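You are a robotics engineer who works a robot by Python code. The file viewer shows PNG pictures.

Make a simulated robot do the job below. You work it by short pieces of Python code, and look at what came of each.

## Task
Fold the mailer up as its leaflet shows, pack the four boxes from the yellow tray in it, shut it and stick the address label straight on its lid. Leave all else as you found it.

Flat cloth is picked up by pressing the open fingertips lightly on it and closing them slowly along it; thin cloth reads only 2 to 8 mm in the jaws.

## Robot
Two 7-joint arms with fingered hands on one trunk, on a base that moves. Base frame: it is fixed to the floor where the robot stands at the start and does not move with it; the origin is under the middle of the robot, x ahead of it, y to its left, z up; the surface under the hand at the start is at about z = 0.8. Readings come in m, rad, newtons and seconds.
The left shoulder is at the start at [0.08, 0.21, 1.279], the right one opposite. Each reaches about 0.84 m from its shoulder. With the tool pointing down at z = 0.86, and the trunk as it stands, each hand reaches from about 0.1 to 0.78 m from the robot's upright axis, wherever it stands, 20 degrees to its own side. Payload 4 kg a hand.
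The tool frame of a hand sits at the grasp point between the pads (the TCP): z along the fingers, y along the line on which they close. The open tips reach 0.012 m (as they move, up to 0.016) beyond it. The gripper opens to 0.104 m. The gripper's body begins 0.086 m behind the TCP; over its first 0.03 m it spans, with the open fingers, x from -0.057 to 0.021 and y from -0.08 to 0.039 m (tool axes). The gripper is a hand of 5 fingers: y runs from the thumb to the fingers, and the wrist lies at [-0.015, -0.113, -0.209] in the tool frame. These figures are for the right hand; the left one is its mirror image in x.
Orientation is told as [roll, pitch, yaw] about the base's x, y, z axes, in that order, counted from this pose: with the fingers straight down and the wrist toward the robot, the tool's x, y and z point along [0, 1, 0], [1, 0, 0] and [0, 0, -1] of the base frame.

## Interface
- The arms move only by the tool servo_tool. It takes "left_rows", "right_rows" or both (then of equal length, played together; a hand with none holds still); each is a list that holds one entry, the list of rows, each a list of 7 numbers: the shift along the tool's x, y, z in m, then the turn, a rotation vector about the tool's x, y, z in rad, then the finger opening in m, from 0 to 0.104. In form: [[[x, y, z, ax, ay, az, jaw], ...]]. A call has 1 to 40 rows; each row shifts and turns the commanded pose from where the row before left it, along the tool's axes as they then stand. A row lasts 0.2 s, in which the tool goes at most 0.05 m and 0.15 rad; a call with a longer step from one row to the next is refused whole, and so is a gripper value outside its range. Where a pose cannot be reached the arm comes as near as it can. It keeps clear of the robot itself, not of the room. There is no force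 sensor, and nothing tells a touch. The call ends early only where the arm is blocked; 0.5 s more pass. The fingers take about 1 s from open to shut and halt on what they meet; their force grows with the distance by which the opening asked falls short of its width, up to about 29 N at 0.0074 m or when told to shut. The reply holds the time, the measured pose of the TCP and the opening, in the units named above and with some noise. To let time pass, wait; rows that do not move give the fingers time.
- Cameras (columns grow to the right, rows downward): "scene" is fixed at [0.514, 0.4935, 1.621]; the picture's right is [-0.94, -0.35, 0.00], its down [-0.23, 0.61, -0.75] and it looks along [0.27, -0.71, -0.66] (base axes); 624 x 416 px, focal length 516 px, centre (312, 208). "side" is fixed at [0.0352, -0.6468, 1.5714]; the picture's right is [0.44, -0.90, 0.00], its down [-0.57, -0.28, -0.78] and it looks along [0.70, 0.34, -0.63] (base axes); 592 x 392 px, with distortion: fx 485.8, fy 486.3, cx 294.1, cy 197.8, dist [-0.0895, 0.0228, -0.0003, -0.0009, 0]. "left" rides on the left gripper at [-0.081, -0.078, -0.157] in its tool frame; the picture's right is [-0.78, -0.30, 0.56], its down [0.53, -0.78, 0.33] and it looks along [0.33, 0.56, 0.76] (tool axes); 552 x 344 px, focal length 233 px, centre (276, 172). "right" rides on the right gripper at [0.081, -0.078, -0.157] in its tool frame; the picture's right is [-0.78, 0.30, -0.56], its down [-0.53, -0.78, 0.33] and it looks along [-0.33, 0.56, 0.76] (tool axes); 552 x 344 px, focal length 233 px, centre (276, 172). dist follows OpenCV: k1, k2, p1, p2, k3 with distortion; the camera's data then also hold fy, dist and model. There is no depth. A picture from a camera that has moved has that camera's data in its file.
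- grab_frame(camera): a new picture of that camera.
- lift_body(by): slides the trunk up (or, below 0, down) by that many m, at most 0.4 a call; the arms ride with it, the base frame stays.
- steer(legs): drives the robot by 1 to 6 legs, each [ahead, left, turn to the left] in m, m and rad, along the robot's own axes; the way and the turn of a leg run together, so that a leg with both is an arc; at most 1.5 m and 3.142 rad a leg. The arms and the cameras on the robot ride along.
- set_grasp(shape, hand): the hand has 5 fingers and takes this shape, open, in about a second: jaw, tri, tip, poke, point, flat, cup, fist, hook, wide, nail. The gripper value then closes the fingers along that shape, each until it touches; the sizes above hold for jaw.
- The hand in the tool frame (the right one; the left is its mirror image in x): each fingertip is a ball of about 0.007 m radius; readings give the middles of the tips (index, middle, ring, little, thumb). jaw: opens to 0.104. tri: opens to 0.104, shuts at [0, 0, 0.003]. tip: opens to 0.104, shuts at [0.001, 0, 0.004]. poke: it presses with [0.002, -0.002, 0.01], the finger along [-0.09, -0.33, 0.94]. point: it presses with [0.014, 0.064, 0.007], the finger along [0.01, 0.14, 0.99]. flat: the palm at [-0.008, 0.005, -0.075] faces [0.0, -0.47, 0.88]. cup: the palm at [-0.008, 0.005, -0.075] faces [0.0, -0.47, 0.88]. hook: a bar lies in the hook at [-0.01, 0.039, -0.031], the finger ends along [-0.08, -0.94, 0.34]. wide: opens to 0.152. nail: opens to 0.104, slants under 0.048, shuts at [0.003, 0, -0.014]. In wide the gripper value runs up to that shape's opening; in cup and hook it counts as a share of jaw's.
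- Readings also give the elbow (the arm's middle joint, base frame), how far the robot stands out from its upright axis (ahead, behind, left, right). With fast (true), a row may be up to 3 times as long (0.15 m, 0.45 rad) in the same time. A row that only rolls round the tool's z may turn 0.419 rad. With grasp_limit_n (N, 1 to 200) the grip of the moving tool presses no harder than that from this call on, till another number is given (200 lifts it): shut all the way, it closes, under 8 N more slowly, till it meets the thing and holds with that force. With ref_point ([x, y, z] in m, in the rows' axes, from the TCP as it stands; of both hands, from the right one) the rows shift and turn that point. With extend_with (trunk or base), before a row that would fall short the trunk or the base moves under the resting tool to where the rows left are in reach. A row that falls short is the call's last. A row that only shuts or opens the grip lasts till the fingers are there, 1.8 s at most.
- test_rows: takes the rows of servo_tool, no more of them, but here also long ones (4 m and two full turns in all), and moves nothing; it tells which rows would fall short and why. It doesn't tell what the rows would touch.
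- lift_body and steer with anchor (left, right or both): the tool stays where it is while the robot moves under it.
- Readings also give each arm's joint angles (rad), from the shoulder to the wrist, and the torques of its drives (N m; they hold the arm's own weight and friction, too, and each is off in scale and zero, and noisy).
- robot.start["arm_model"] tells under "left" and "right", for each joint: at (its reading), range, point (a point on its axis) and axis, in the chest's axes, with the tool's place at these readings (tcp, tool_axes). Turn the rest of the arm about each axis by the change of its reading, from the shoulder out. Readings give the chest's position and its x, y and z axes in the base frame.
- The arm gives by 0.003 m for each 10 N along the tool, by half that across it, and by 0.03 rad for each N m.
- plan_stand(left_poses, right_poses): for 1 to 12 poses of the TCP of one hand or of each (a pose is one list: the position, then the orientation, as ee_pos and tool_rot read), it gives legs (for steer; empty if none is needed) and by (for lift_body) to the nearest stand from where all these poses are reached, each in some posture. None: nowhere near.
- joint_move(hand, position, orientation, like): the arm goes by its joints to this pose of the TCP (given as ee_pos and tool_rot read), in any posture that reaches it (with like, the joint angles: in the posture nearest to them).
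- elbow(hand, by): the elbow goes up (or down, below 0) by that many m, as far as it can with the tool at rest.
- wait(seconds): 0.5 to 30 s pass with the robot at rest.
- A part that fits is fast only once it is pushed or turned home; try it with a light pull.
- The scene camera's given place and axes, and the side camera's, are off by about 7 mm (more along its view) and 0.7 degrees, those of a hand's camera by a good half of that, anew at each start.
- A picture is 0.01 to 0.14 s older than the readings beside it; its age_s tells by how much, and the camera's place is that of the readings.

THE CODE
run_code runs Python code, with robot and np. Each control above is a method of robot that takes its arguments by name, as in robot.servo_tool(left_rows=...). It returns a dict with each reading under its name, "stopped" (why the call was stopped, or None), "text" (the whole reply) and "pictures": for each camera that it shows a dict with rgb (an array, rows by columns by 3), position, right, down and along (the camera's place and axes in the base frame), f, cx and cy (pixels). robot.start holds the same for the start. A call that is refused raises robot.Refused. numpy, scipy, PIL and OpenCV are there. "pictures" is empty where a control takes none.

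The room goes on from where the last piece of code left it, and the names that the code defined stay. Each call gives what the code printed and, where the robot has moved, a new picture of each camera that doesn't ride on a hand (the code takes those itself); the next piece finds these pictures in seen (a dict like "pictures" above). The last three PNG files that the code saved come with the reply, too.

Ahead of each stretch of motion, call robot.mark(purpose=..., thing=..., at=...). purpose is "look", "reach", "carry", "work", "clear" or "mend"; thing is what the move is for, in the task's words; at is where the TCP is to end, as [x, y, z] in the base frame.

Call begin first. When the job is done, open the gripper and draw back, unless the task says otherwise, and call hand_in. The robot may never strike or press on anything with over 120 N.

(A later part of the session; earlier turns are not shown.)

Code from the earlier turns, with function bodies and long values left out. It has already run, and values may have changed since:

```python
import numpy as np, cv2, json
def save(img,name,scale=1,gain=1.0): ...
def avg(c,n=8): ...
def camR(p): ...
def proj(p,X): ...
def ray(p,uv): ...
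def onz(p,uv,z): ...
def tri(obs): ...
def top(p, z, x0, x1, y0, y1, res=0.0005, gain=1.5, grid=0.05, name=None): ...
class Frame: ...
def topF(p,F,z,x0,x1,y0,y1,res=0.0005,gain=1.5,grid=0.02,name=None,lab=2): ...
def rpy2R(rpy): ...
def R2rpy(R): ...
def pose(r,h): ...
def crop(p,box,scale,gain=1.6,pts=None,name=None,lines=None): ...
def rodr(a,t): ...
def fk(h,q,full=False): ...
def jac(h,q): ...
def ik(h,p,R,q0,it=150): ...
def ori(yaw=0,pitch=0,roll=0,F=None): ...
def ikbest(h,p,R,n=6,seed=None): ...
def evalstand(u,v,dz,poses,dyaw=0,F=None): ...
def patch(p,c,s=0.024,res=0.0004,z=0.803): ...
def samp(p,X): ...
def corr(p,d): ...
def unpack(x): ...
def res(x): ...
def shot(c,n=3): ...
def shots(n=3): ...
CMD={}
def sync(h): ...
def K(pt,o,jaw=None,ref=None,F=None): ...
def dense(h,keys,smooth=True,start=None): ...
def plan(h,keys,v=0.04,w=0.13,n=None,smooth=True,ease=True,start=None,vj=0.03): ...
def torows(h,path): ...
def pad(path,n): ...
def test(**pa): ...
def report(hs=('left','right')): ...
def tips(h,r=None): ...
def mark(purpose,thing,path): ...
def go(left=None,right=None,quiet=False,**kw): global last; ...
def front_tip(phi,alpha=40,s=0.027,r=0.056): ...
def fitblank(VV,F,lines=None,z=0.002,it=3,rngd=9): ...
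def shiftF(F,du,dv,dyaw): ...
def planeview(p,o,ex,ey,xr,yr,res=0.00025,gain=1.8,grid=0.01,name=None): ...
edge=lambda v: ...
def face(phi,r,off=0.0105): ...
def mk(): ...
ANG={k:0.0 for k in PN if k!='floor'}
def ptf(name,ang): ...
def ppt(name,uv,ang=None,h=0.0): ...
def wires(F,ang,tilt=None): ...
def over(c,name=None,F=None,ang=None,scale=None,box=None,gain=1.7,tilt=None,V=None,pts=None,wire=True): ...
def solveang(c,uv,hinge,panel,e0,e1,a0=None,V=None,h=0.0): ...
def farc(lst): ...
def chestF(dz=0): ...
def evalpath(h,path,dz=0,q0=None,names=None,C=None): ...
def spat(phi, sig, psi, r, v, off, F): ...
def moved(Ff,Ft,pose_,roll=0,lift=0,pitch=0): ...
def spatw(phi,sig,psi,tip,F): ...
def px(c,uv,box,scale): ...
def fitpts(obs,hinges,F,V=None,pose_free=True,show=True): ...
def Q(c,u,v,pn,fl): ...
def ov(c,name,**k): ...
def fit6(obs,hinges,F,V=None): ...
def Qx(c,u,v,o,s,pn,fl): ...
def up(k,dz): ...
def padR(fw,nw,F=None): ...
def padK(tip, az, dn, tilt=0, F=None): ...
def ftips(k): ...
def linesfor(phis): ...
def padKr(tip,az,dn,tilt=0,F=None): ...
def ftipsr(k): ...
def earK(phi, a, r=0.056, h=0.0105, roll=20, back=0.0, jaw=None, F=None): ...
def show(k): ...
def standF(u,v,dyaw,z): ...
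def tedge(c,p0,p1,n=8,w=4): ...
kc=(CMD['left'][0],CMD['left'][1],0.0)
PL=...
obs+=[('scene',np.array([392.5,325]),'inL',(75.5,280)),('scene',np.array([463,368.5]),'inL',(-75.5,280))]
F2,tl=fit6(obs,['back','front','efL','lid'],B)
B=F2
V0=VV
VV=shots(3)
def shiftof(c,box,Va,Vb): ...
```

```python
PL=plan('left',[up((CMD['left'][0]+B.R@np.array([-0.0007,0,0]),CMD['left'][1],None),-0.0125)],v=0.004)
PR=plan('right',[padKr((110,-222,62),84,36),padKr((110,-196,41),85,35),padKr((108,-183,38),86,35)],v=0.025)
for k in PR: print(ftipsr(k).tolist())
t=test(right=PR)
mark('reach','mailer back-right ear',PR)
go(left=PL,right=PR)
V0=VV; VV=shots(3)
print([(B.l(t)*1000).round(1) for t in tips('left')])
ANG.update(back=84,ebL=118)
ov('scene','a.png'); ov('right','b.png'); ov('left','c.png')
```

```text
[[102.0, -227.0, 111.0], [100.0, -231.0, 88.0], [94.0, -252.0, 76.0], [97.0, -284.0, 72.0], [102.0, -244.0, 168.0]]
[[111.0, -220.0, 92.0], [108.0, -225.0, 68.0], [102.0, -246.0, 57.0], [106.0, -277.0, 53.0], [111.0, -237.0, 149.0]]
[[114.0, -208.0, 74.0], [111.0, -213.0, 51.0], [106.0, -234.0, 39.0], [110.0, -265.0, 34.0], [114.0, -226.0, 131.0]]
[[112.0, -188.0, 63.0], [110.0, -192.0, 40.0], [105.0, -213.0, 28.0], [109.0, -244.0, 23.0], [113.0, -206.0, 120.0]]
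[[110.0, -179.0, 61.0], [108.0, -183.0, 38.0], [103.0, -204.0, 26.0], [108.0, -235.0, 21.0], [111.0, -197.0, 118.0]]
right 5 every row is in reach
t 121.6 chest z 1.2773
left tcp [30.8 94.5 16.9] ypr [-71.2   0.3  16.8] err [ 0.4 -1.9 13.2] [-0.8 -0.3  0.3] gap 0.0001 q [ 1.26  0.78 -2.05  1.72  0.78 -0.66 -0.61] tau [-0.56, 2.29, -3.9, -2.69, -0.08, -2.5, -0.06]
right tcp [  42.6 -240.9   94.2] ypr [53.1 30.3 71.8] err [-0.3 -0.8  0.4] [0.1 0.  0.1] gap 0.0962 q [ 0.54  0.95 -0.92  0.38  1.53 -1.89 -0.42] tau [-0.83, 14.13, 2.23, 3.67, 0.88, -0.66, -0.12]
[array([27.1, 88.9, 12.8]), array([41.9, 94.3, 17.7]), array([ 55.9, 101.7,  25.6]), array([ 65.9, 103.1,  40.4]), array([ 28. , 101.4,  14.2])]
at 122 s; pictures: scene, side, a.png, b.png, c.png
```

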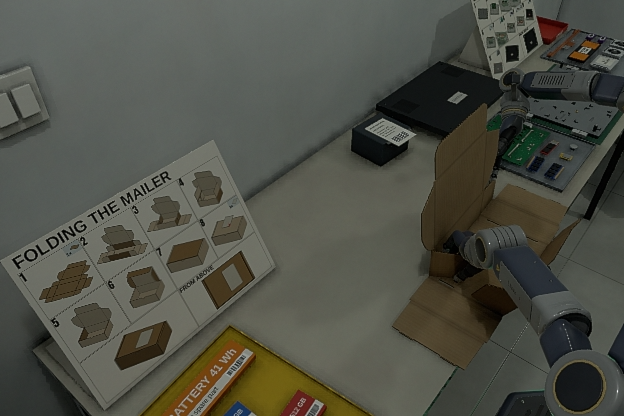

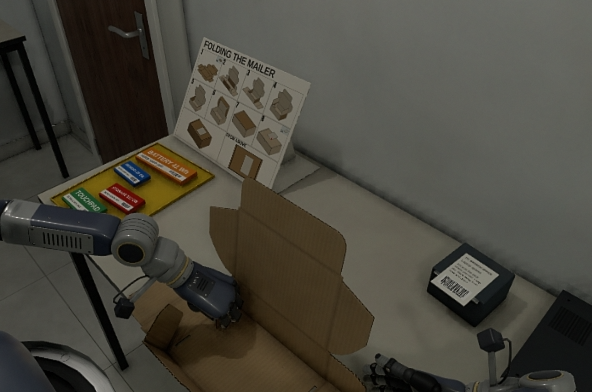

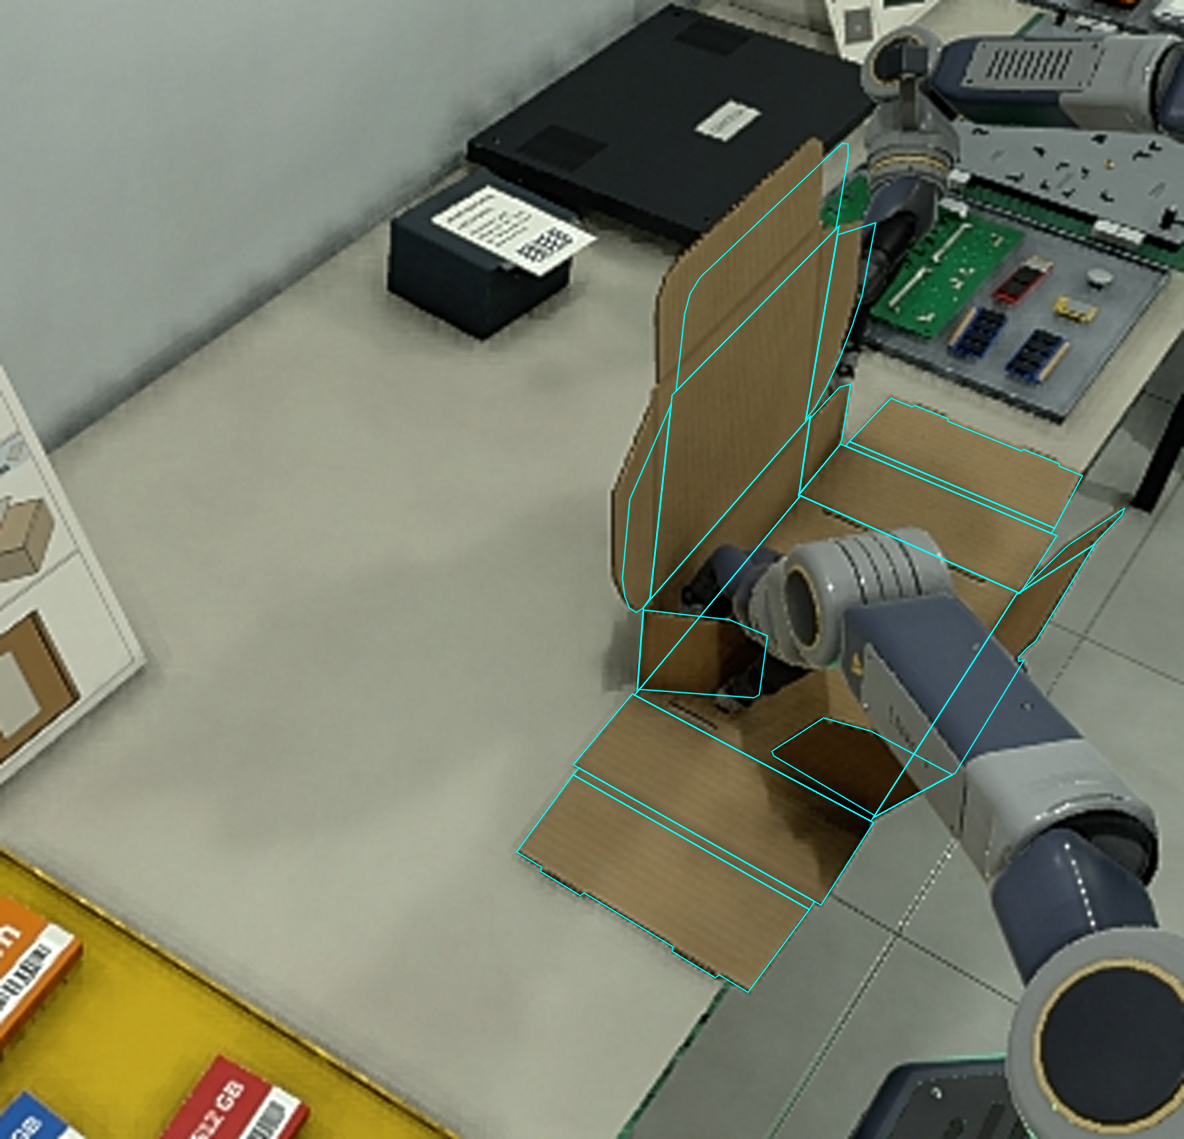

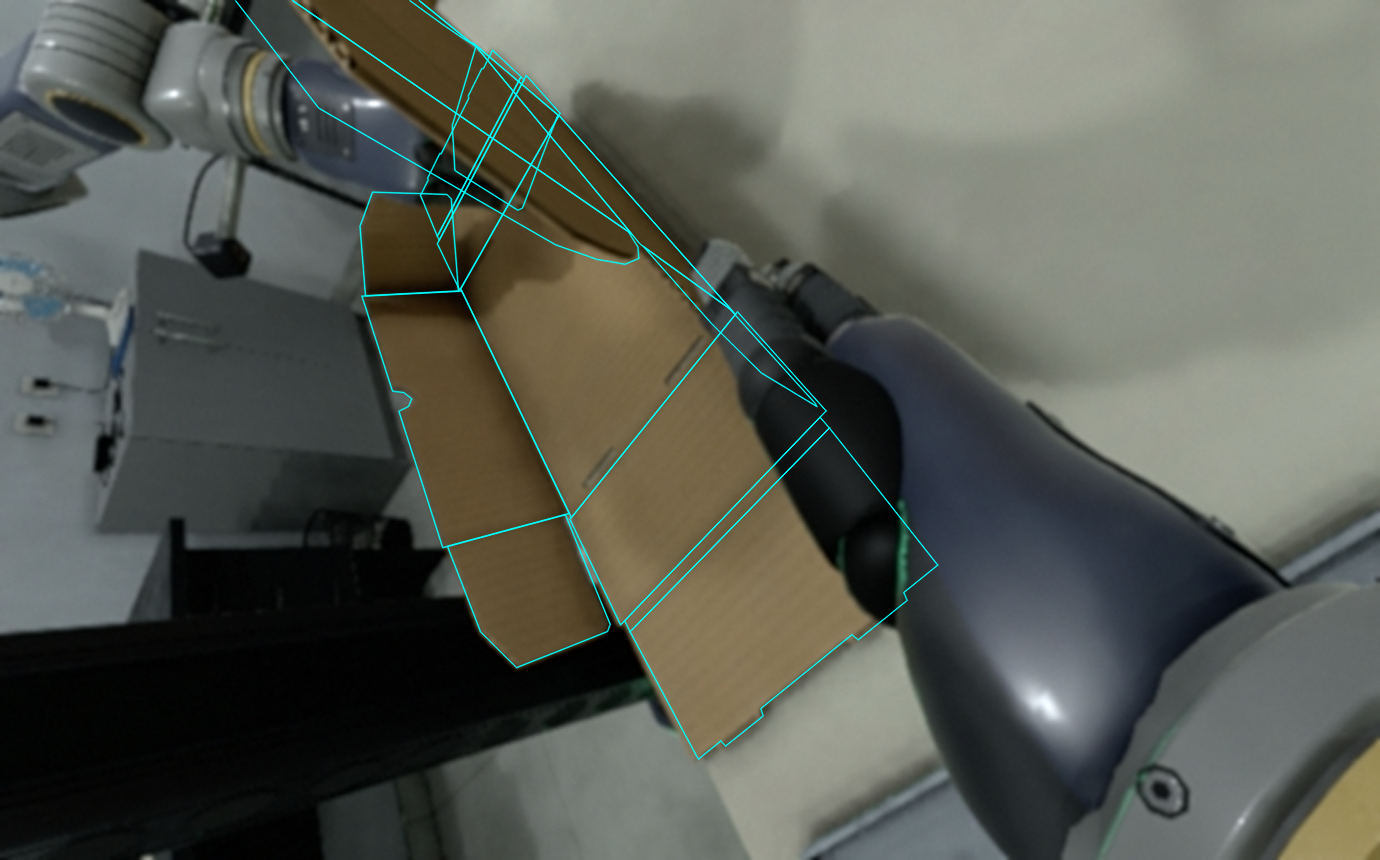

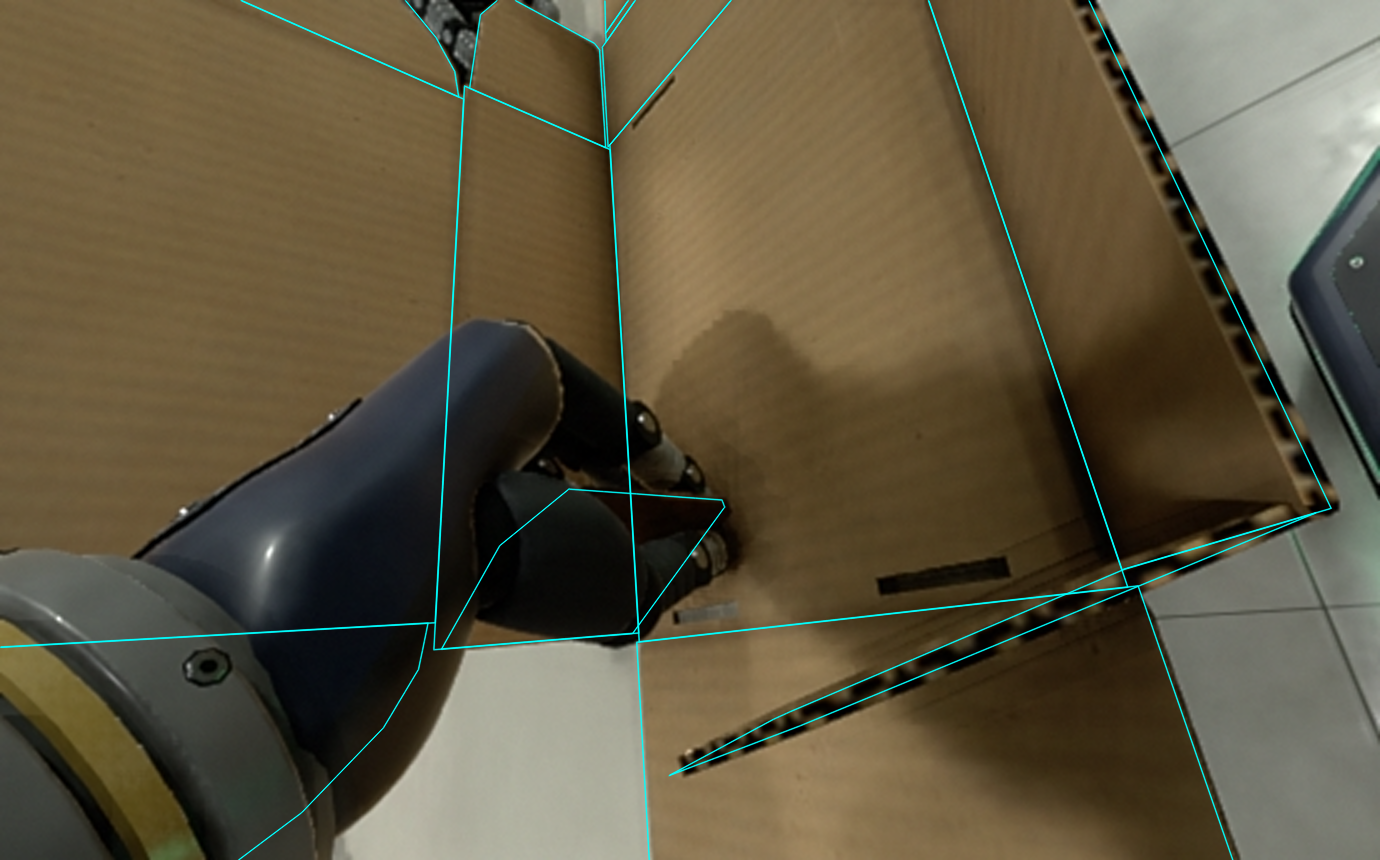

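```python
ANG.update(back=82.5,lid=-0.5)
PR=plan('right',[padKr((88,-185,38),86,35),padKr((50,-170,38),86,34),padKr((27,-133,38),84,32),padKr((30,-101,37),80,32),padKr((50,-77,36),74,32)],v=0.022)
t=test(right=PR)
mark('work','mailer back-right ear',PR)
go(right=PR)
V0=VV; VV=shots(3)
print([(B.l(t)*1000).round(1) for t in tips('right')])
ANG.update(ebR=146)
ov('scene','a.png'); ov('right','b.png'); ov('left','c.png')
```

```text
right 10 every row is in reach
t 124.1 chest z 1.2781
left tcp [30.8 94.5 16.9] ypr [-71.2   0.3  17. ] err [ 0.4 -1.9 13.2] [-0.7 -0.6  0.3] gap 0.0001 q [ 1.26  0.78 -2.05  1.72  0.78 -0.66 -0.61] tau [-0.61, 2.17, -3.75, -2.72, -0.04, -2.41, -0.02]
right tcp [ -27.5 -121.5   90.8] ypr [42.1 28.1 73.3] err [-1.1  0.5  2.3] [-0.3  0.   0.4] gap 0.0001 q [ 0.9   0.46 -1.02  1.18  1.42 -1.7   0.04] tau [-0.43, 7.86, 2.67, 4.85, 1.21, -0.03, -0.17]
[array([ 55. , -74. ,  61.4]), array([ 54.7, -76.2,  36.7]), array([ 50.9, -94.5,  23.6]), array([  35.4, -126.4,   19.2]), array([ 50.4, -96.3, 109.5])]
at 124 s; pictures: scene, side, a.png, b.png, c.png
```

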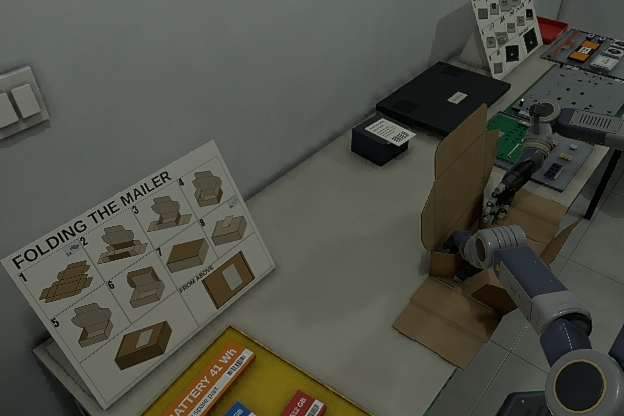

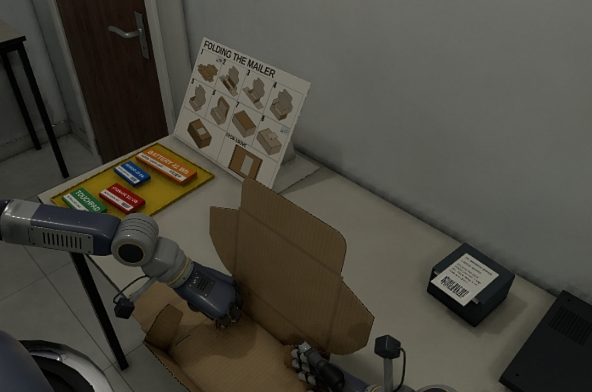

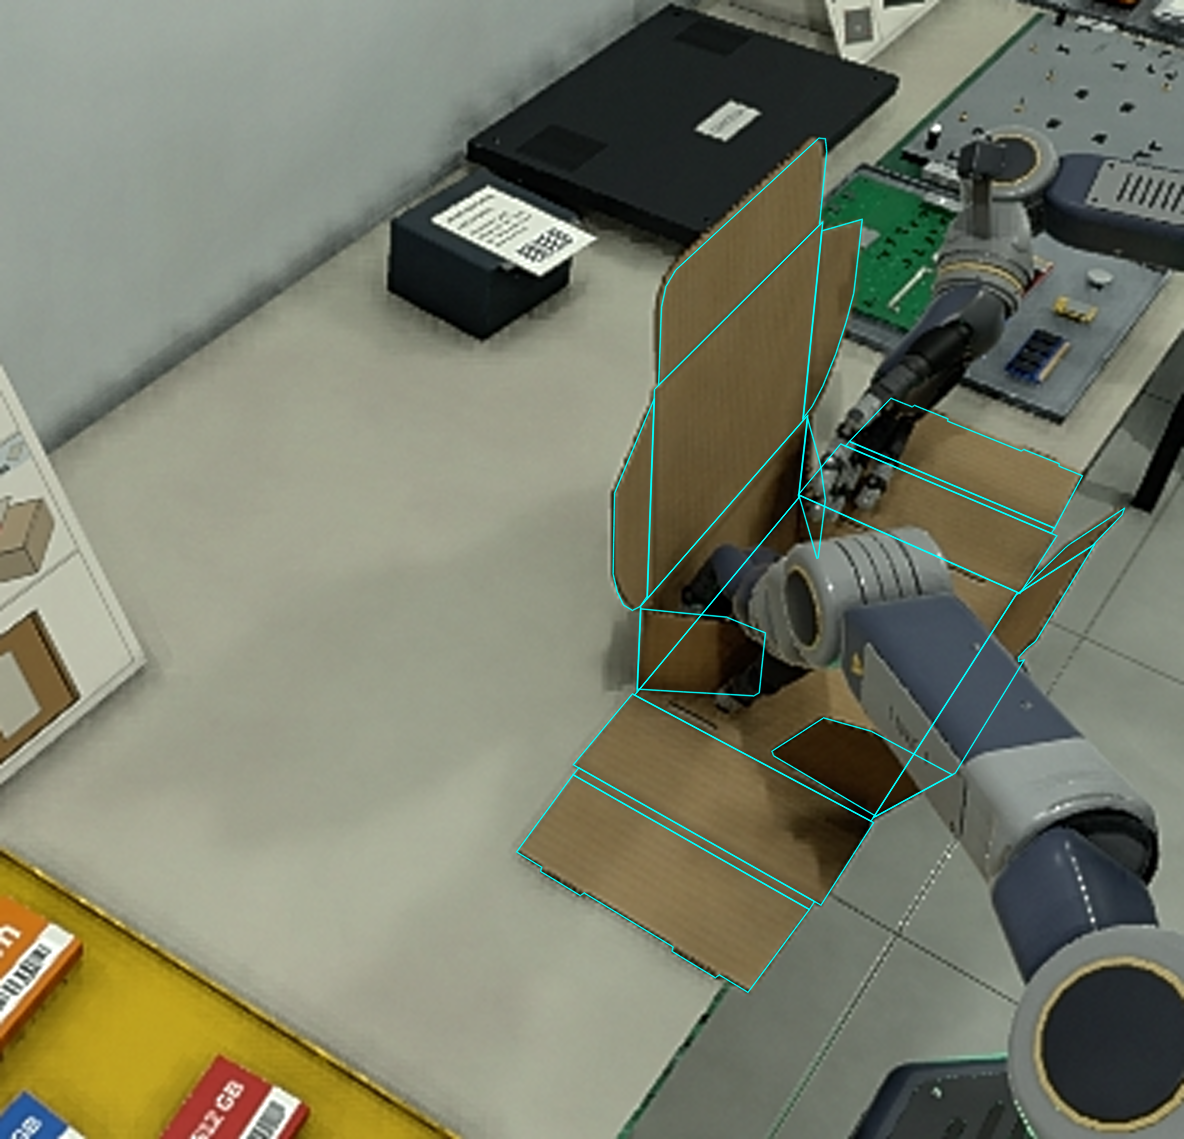

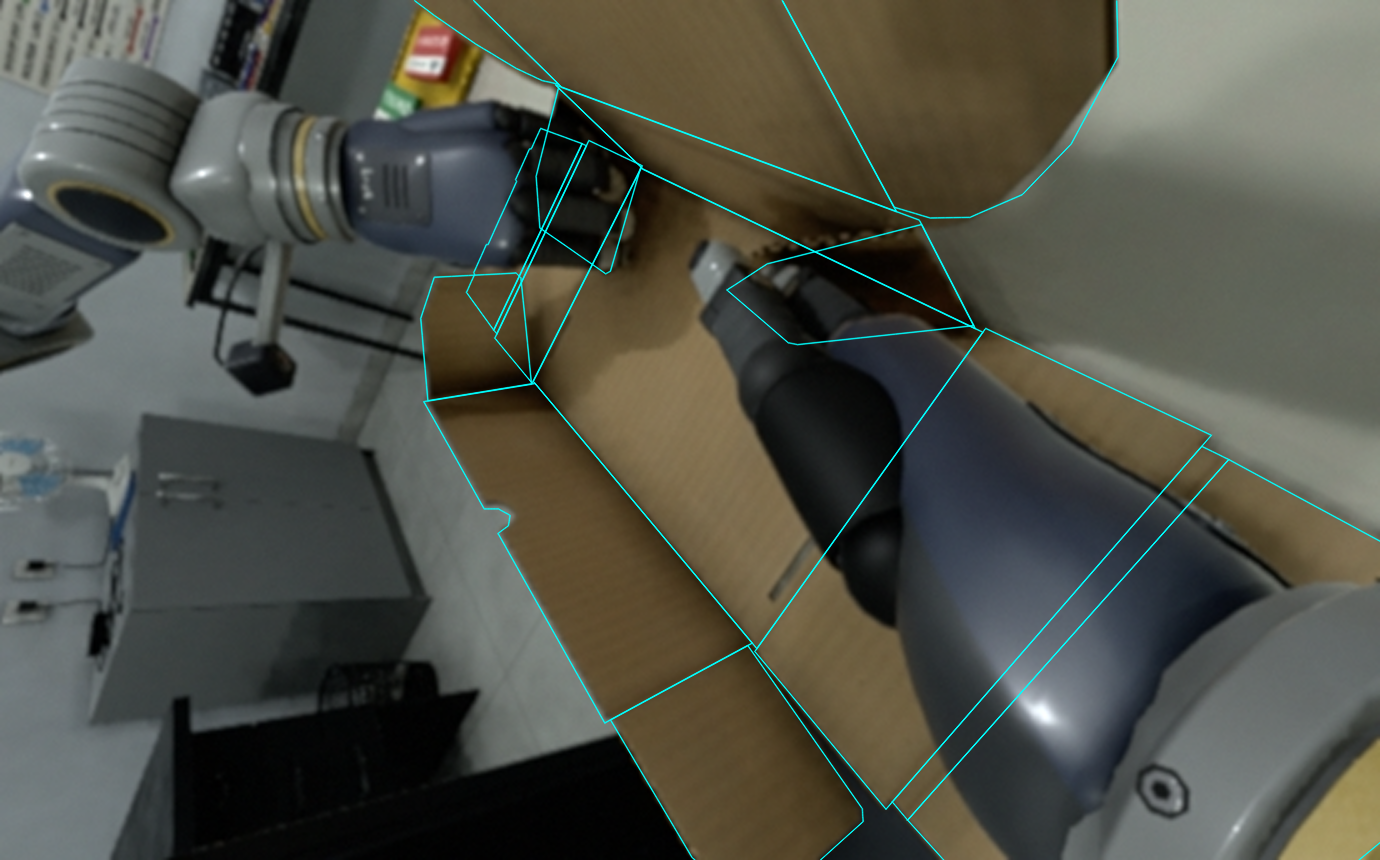

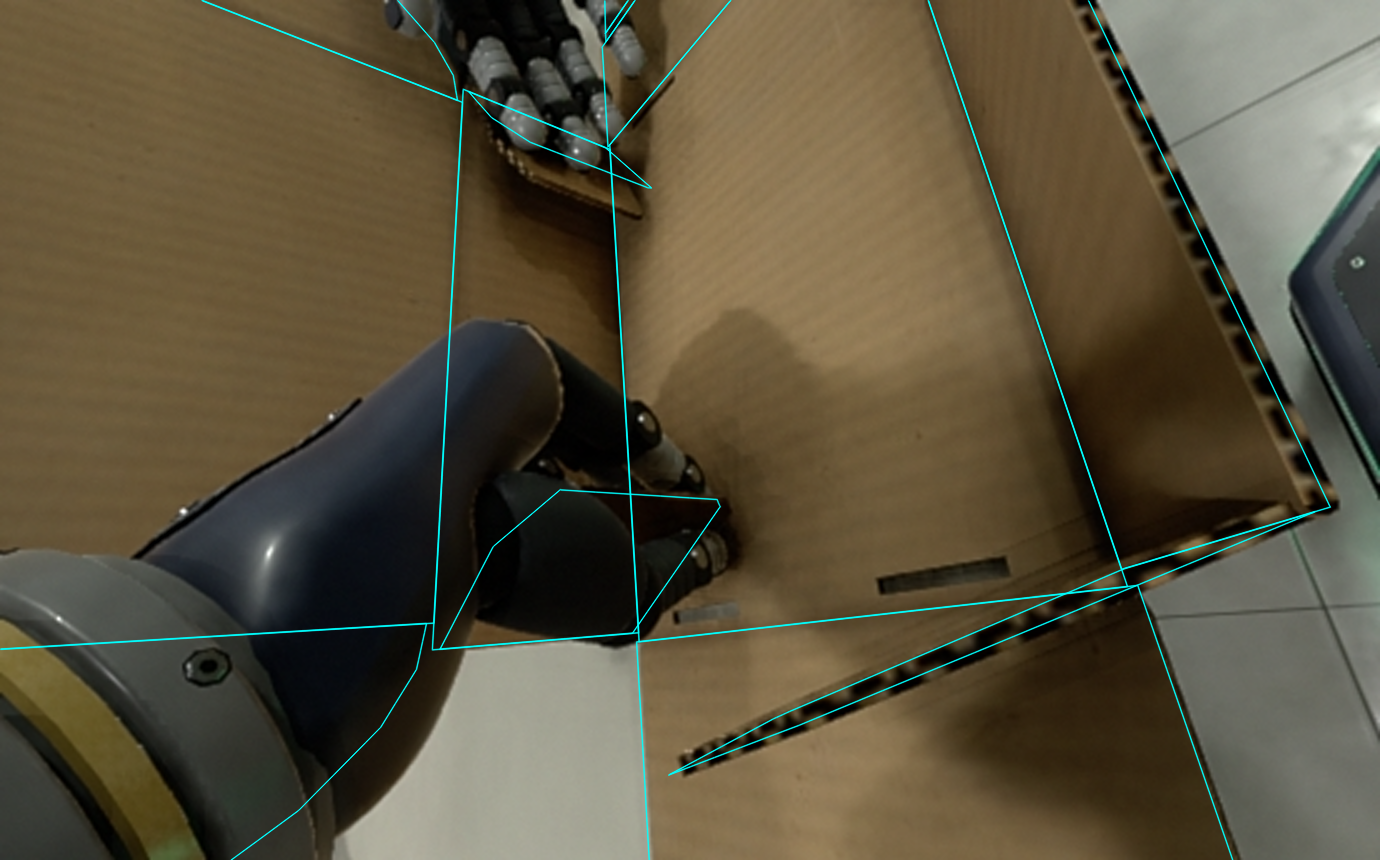

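```python
ks=[padKr((28,-108,38),79,32),padKr((12,-165,40),84,32),padKr((-55,-214,40),88,31,4),padKr((-122,-221,37),88,30,12),padKr((-141,-205,35),87,30,16),padKr((-132,-183,33),86,30,16),padKr((-100,-184,34),86,30,12),padKr((-56,-170,38),88,30,5),padKr((-35,-132,41),92,30,0),padKr((-41,-99,39),97,30,0),padKr((-66,-77,33),104,30,6)]
for k in ks: print(ftipsr(k).tolist())
PR=plan('right',ks,v=0.028)
t=test(right=PR)
```

```text
[[31.0, -105.0, 62.0], [28.0, -108.0, 38.0], [21.0, -128.0, 25.0], [22.0, -159.0, 18.0], [29.0, -126.0, 117.0]]
[[14.0, -162.0, 64.0], [12.0, -165.0, 40.0], [7.0, -185.0, 27.0], [10.0, -216.0, 20.0], [14.0, -183.0, 119.0]]
[[-54.0, -211.0, 64.0], [-55.0, -214.0, 40.0], [-57.0, -235.0, 26.0], [-50.0, -265.0, 20.0], [-55.0, -233.0, 119.0]]
[[-124.0, -219.0, 61.0], [-122.0, -221.0, 37.0], [-121.0, -241.0, 23.0], [-111.0, -271.0, 17.0], [-131.0, -241.0, 115.0]]
[[-145.0, -203.0, 58.0], [-141.0, -205.0, 35.0], [-139.0, -225.0, 21.0], [-128.0, -255.0, 16.0], [-154.0, -225.0, 112.0]]
[[-136.0, -181.0, 56.0], [-132.0, -183.0, 33.0], [-130.0, -203.0, 19.0], [-120.0, -233.0, 14.0], [-145.0, -203.0, 110.0]]
[[-102.0, -182.0, 58.0], [-100.0, -184.0, 34.0], [-100.0, -204.0, 20.0], [-91.0, -234.0, 14.0], [-109.0, -204.0, 112.0]]
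[[-56.0, -168.0, 62.0], [-56.0, -170.0, 38.0], [-58.0, -190.0, 24.0], [-51.0, -220.0, 17.0], [-58.0, -190.0, 117.0]]
[[-33.0, -130.0, 65.0], [-35.0, -132.0, 41.0], [-37.0, -152.0, 27.0], [-30.0, -182.0, 20.0], [-30.0, -152.0, 119.0]]
[[-39.0, -96.0, 63.0], [-41.0, -99.0, 39.0], [-42.0, -119.0, 25.0], [-31.0, -148.0, 18.0], [-34.0, -119.0, 117.0]]
[[-67.0, -75.0, 57.0], [-66.0, -77.0, 33.0], [-62.0, -97.0, 19.0], [-46.0, -124.0, 12.0], [-63.0, -97.0, 112.0]]
right 20 every row is in reach
at 124 s; pictures: scene, side
```

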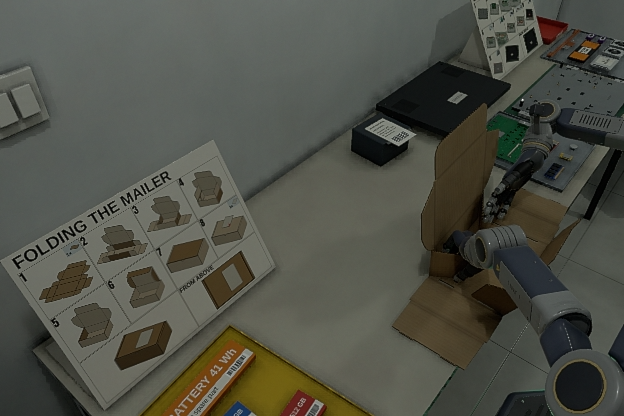

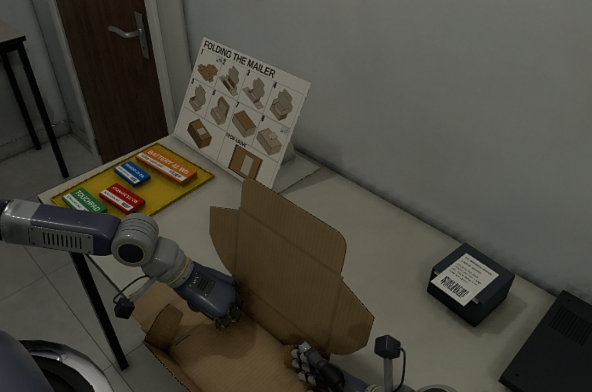

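```python
ks[-1]=padKr((-66,-77,35),104,33,6)
PR=plan('right',ks,v=0.028)
mark('work','mailer front-right ear',PR)
go(right=PR)
V0=VV; VV=shots(3)
print([(B.l(t)*1000).round(1) for t in tips('right')])
ANG.update(ebR=88,efR=150,front=62)
ov('scene','a.png'); ov('right','b.png'); ov('left','c.png')
```

```text
t 128.6 chest z 1.2782
left tcp [31.  94.4 16.9] ypr [-71.2   0.3  17. ] err [ 0.5 -1.9 13.2] [-0.7 -0.6  0.3] gap 0.0001 q [ 1.26  0.78 -2.05  1.72  0.78 -0.66 -0.61] tau [-0.24, 2.23, -3.65, -2.52, -0.04, -2.39, -0.03]
right tcp [-109.3 -155.4   84.2] ypr [72.6 26.  68.3] err [0.4 1.5 1. ] [ 0.1  0.1 -0. ] gap 0.0001 q [ 0.92  0.88 -1.77  1.2   1.9  -1.61 -0.3 ] tau [-0.18, 8.37, 3.59, 3.6, 0.88, -0.44, -0.06]
[array([-63.4, -70.3,  59.8]), array([-59.5, -70.4,  35.5]), array([-52.6, -89.2,  22.5]), array([ -45.5, -122.8,   17.9]), array([-59.3, -92.2, 108.1])]
at 129 s; pictures: scene, side, a.png, b.png, c.png
```

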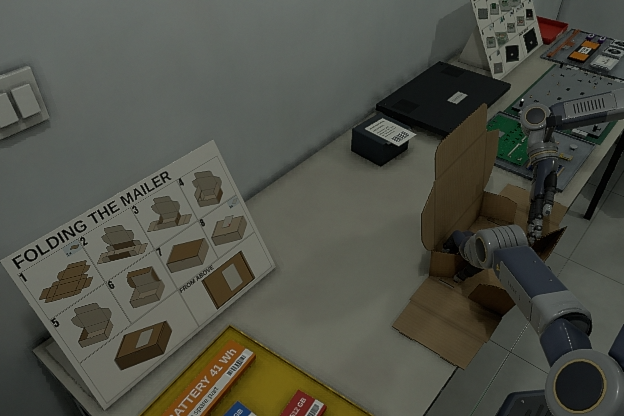

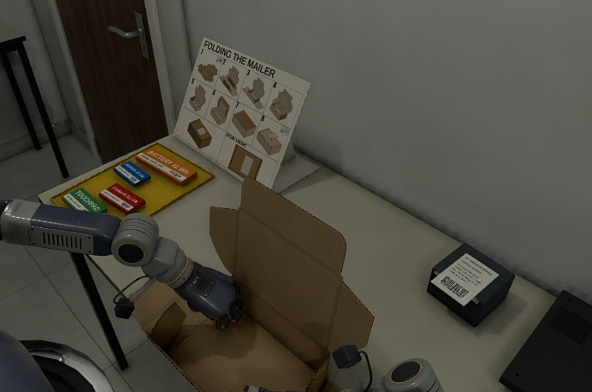

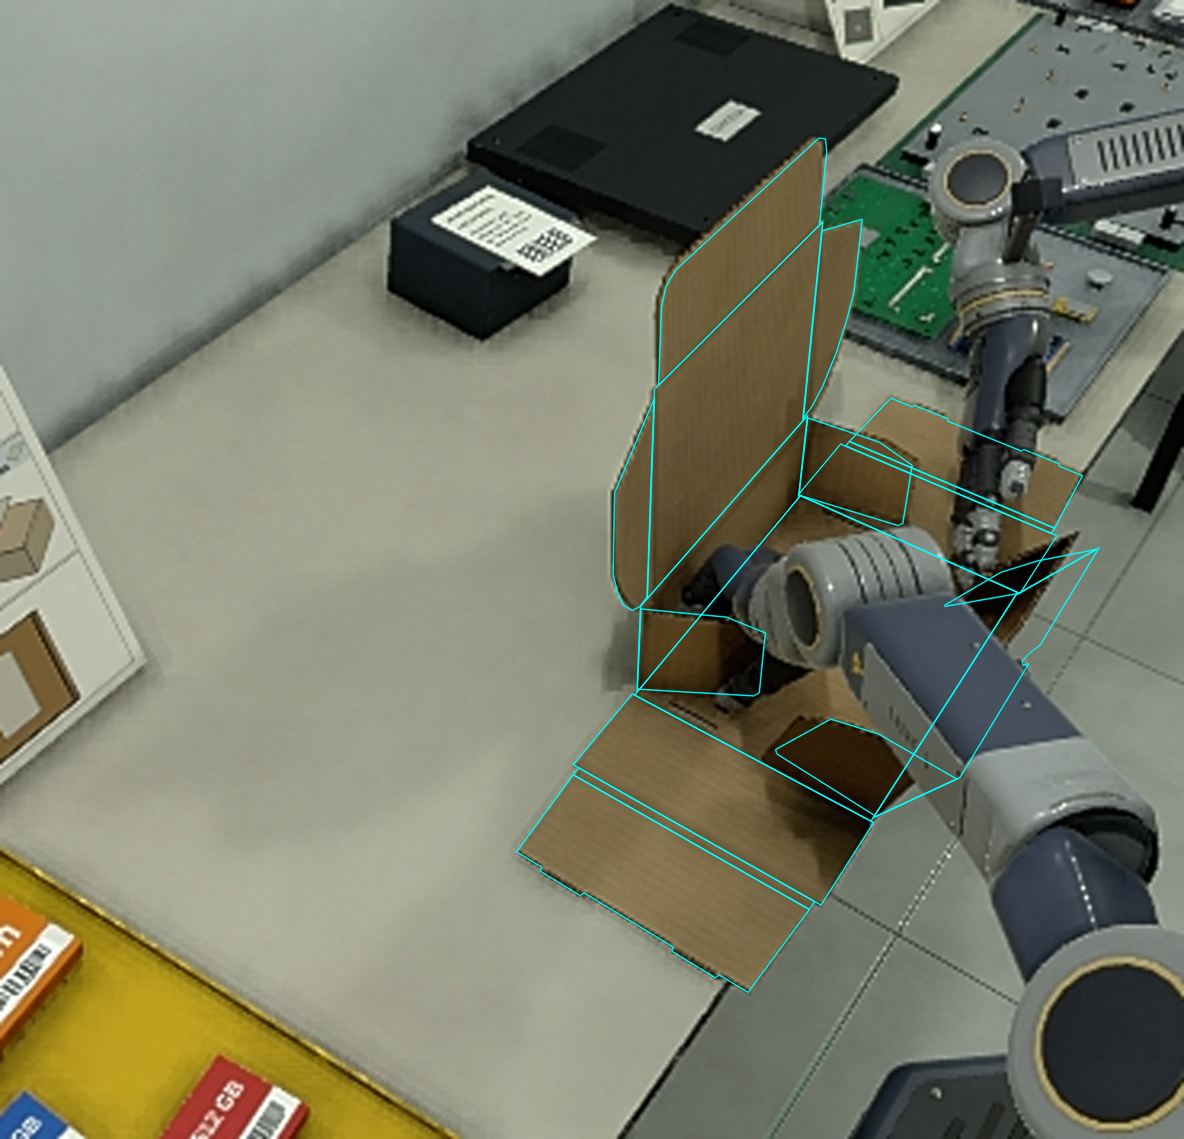

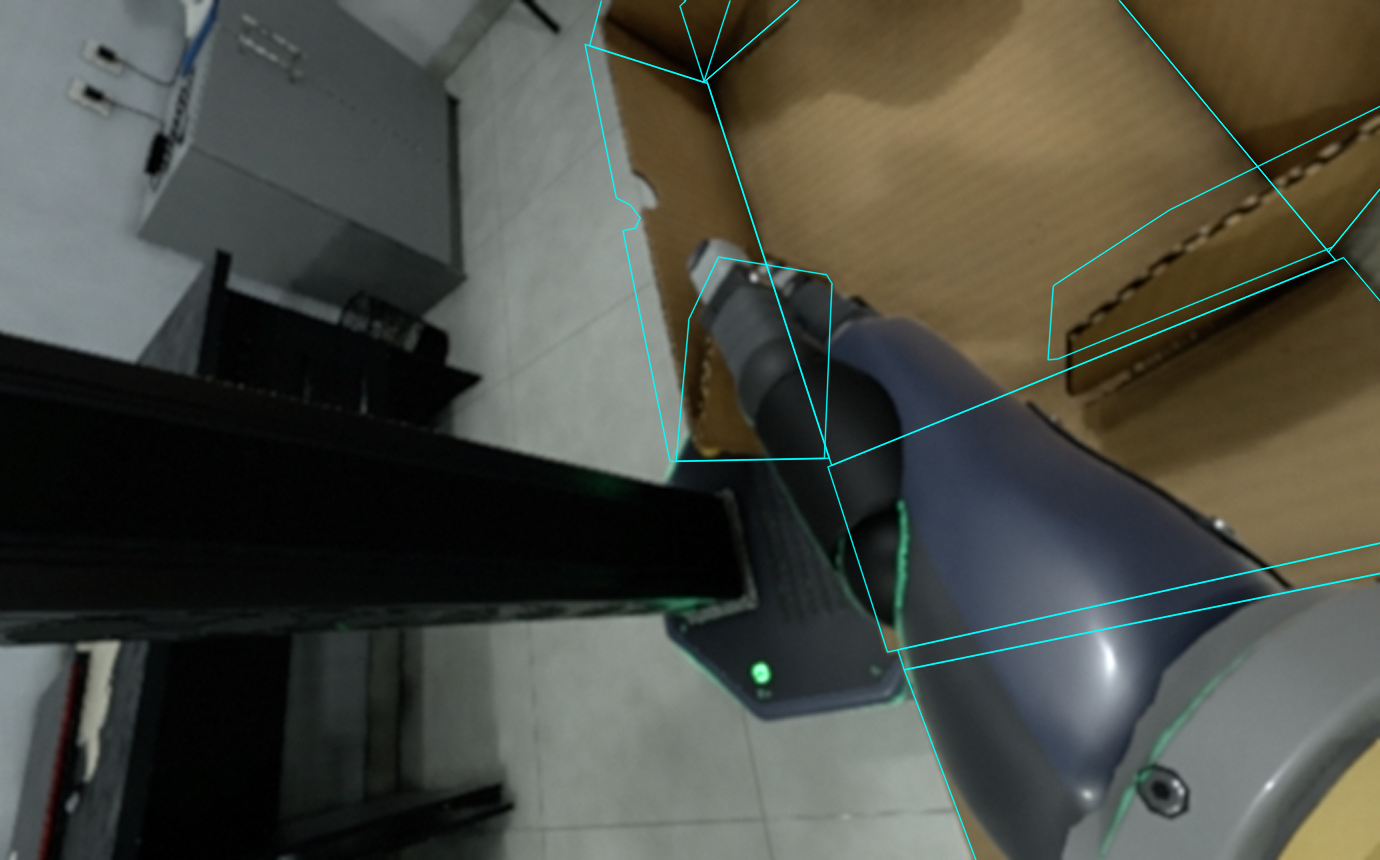

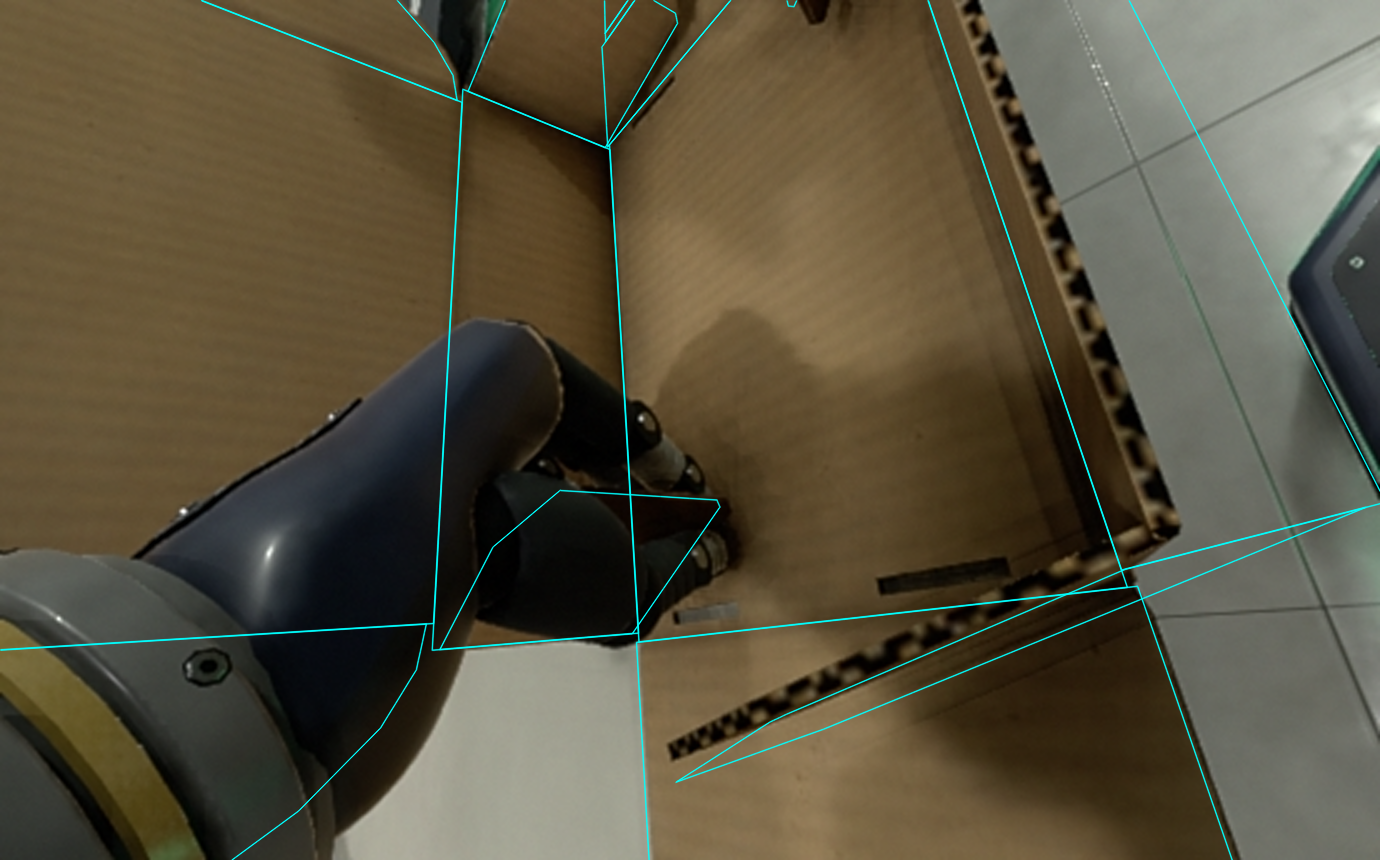

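```python
obs=[Q('left',1174,532,'front',(-156.5,122.4)),Q('scene',1076,533,'front',(-156.5,-122.4)),Q('right',698,453,'front',(-156.5,-122.4)),Q('left',672,752,'efL',(-139,199.2)),Q('right',1070,333,'ebR',(139,-199.2)),Q('right',1070,393,'ebR',(86,-198)),Q('left',815,24,'efR',(-85,-198))]
F2=fitpts(obs,['front','efL','ebR','efR'],B,pose_free=False)
ov('right','b.png'); ov('left','c.png');
```

```text
shift [-0. -0.] -0.0 {'front': 73.0, 'efL': 73.4, 'ebR': 78.3, 'efR': 155.4} res [0.6 1.5 3.7 6.9 5.3 1.7 0.2]
at 129 s; pictures: b.png, c.png
```

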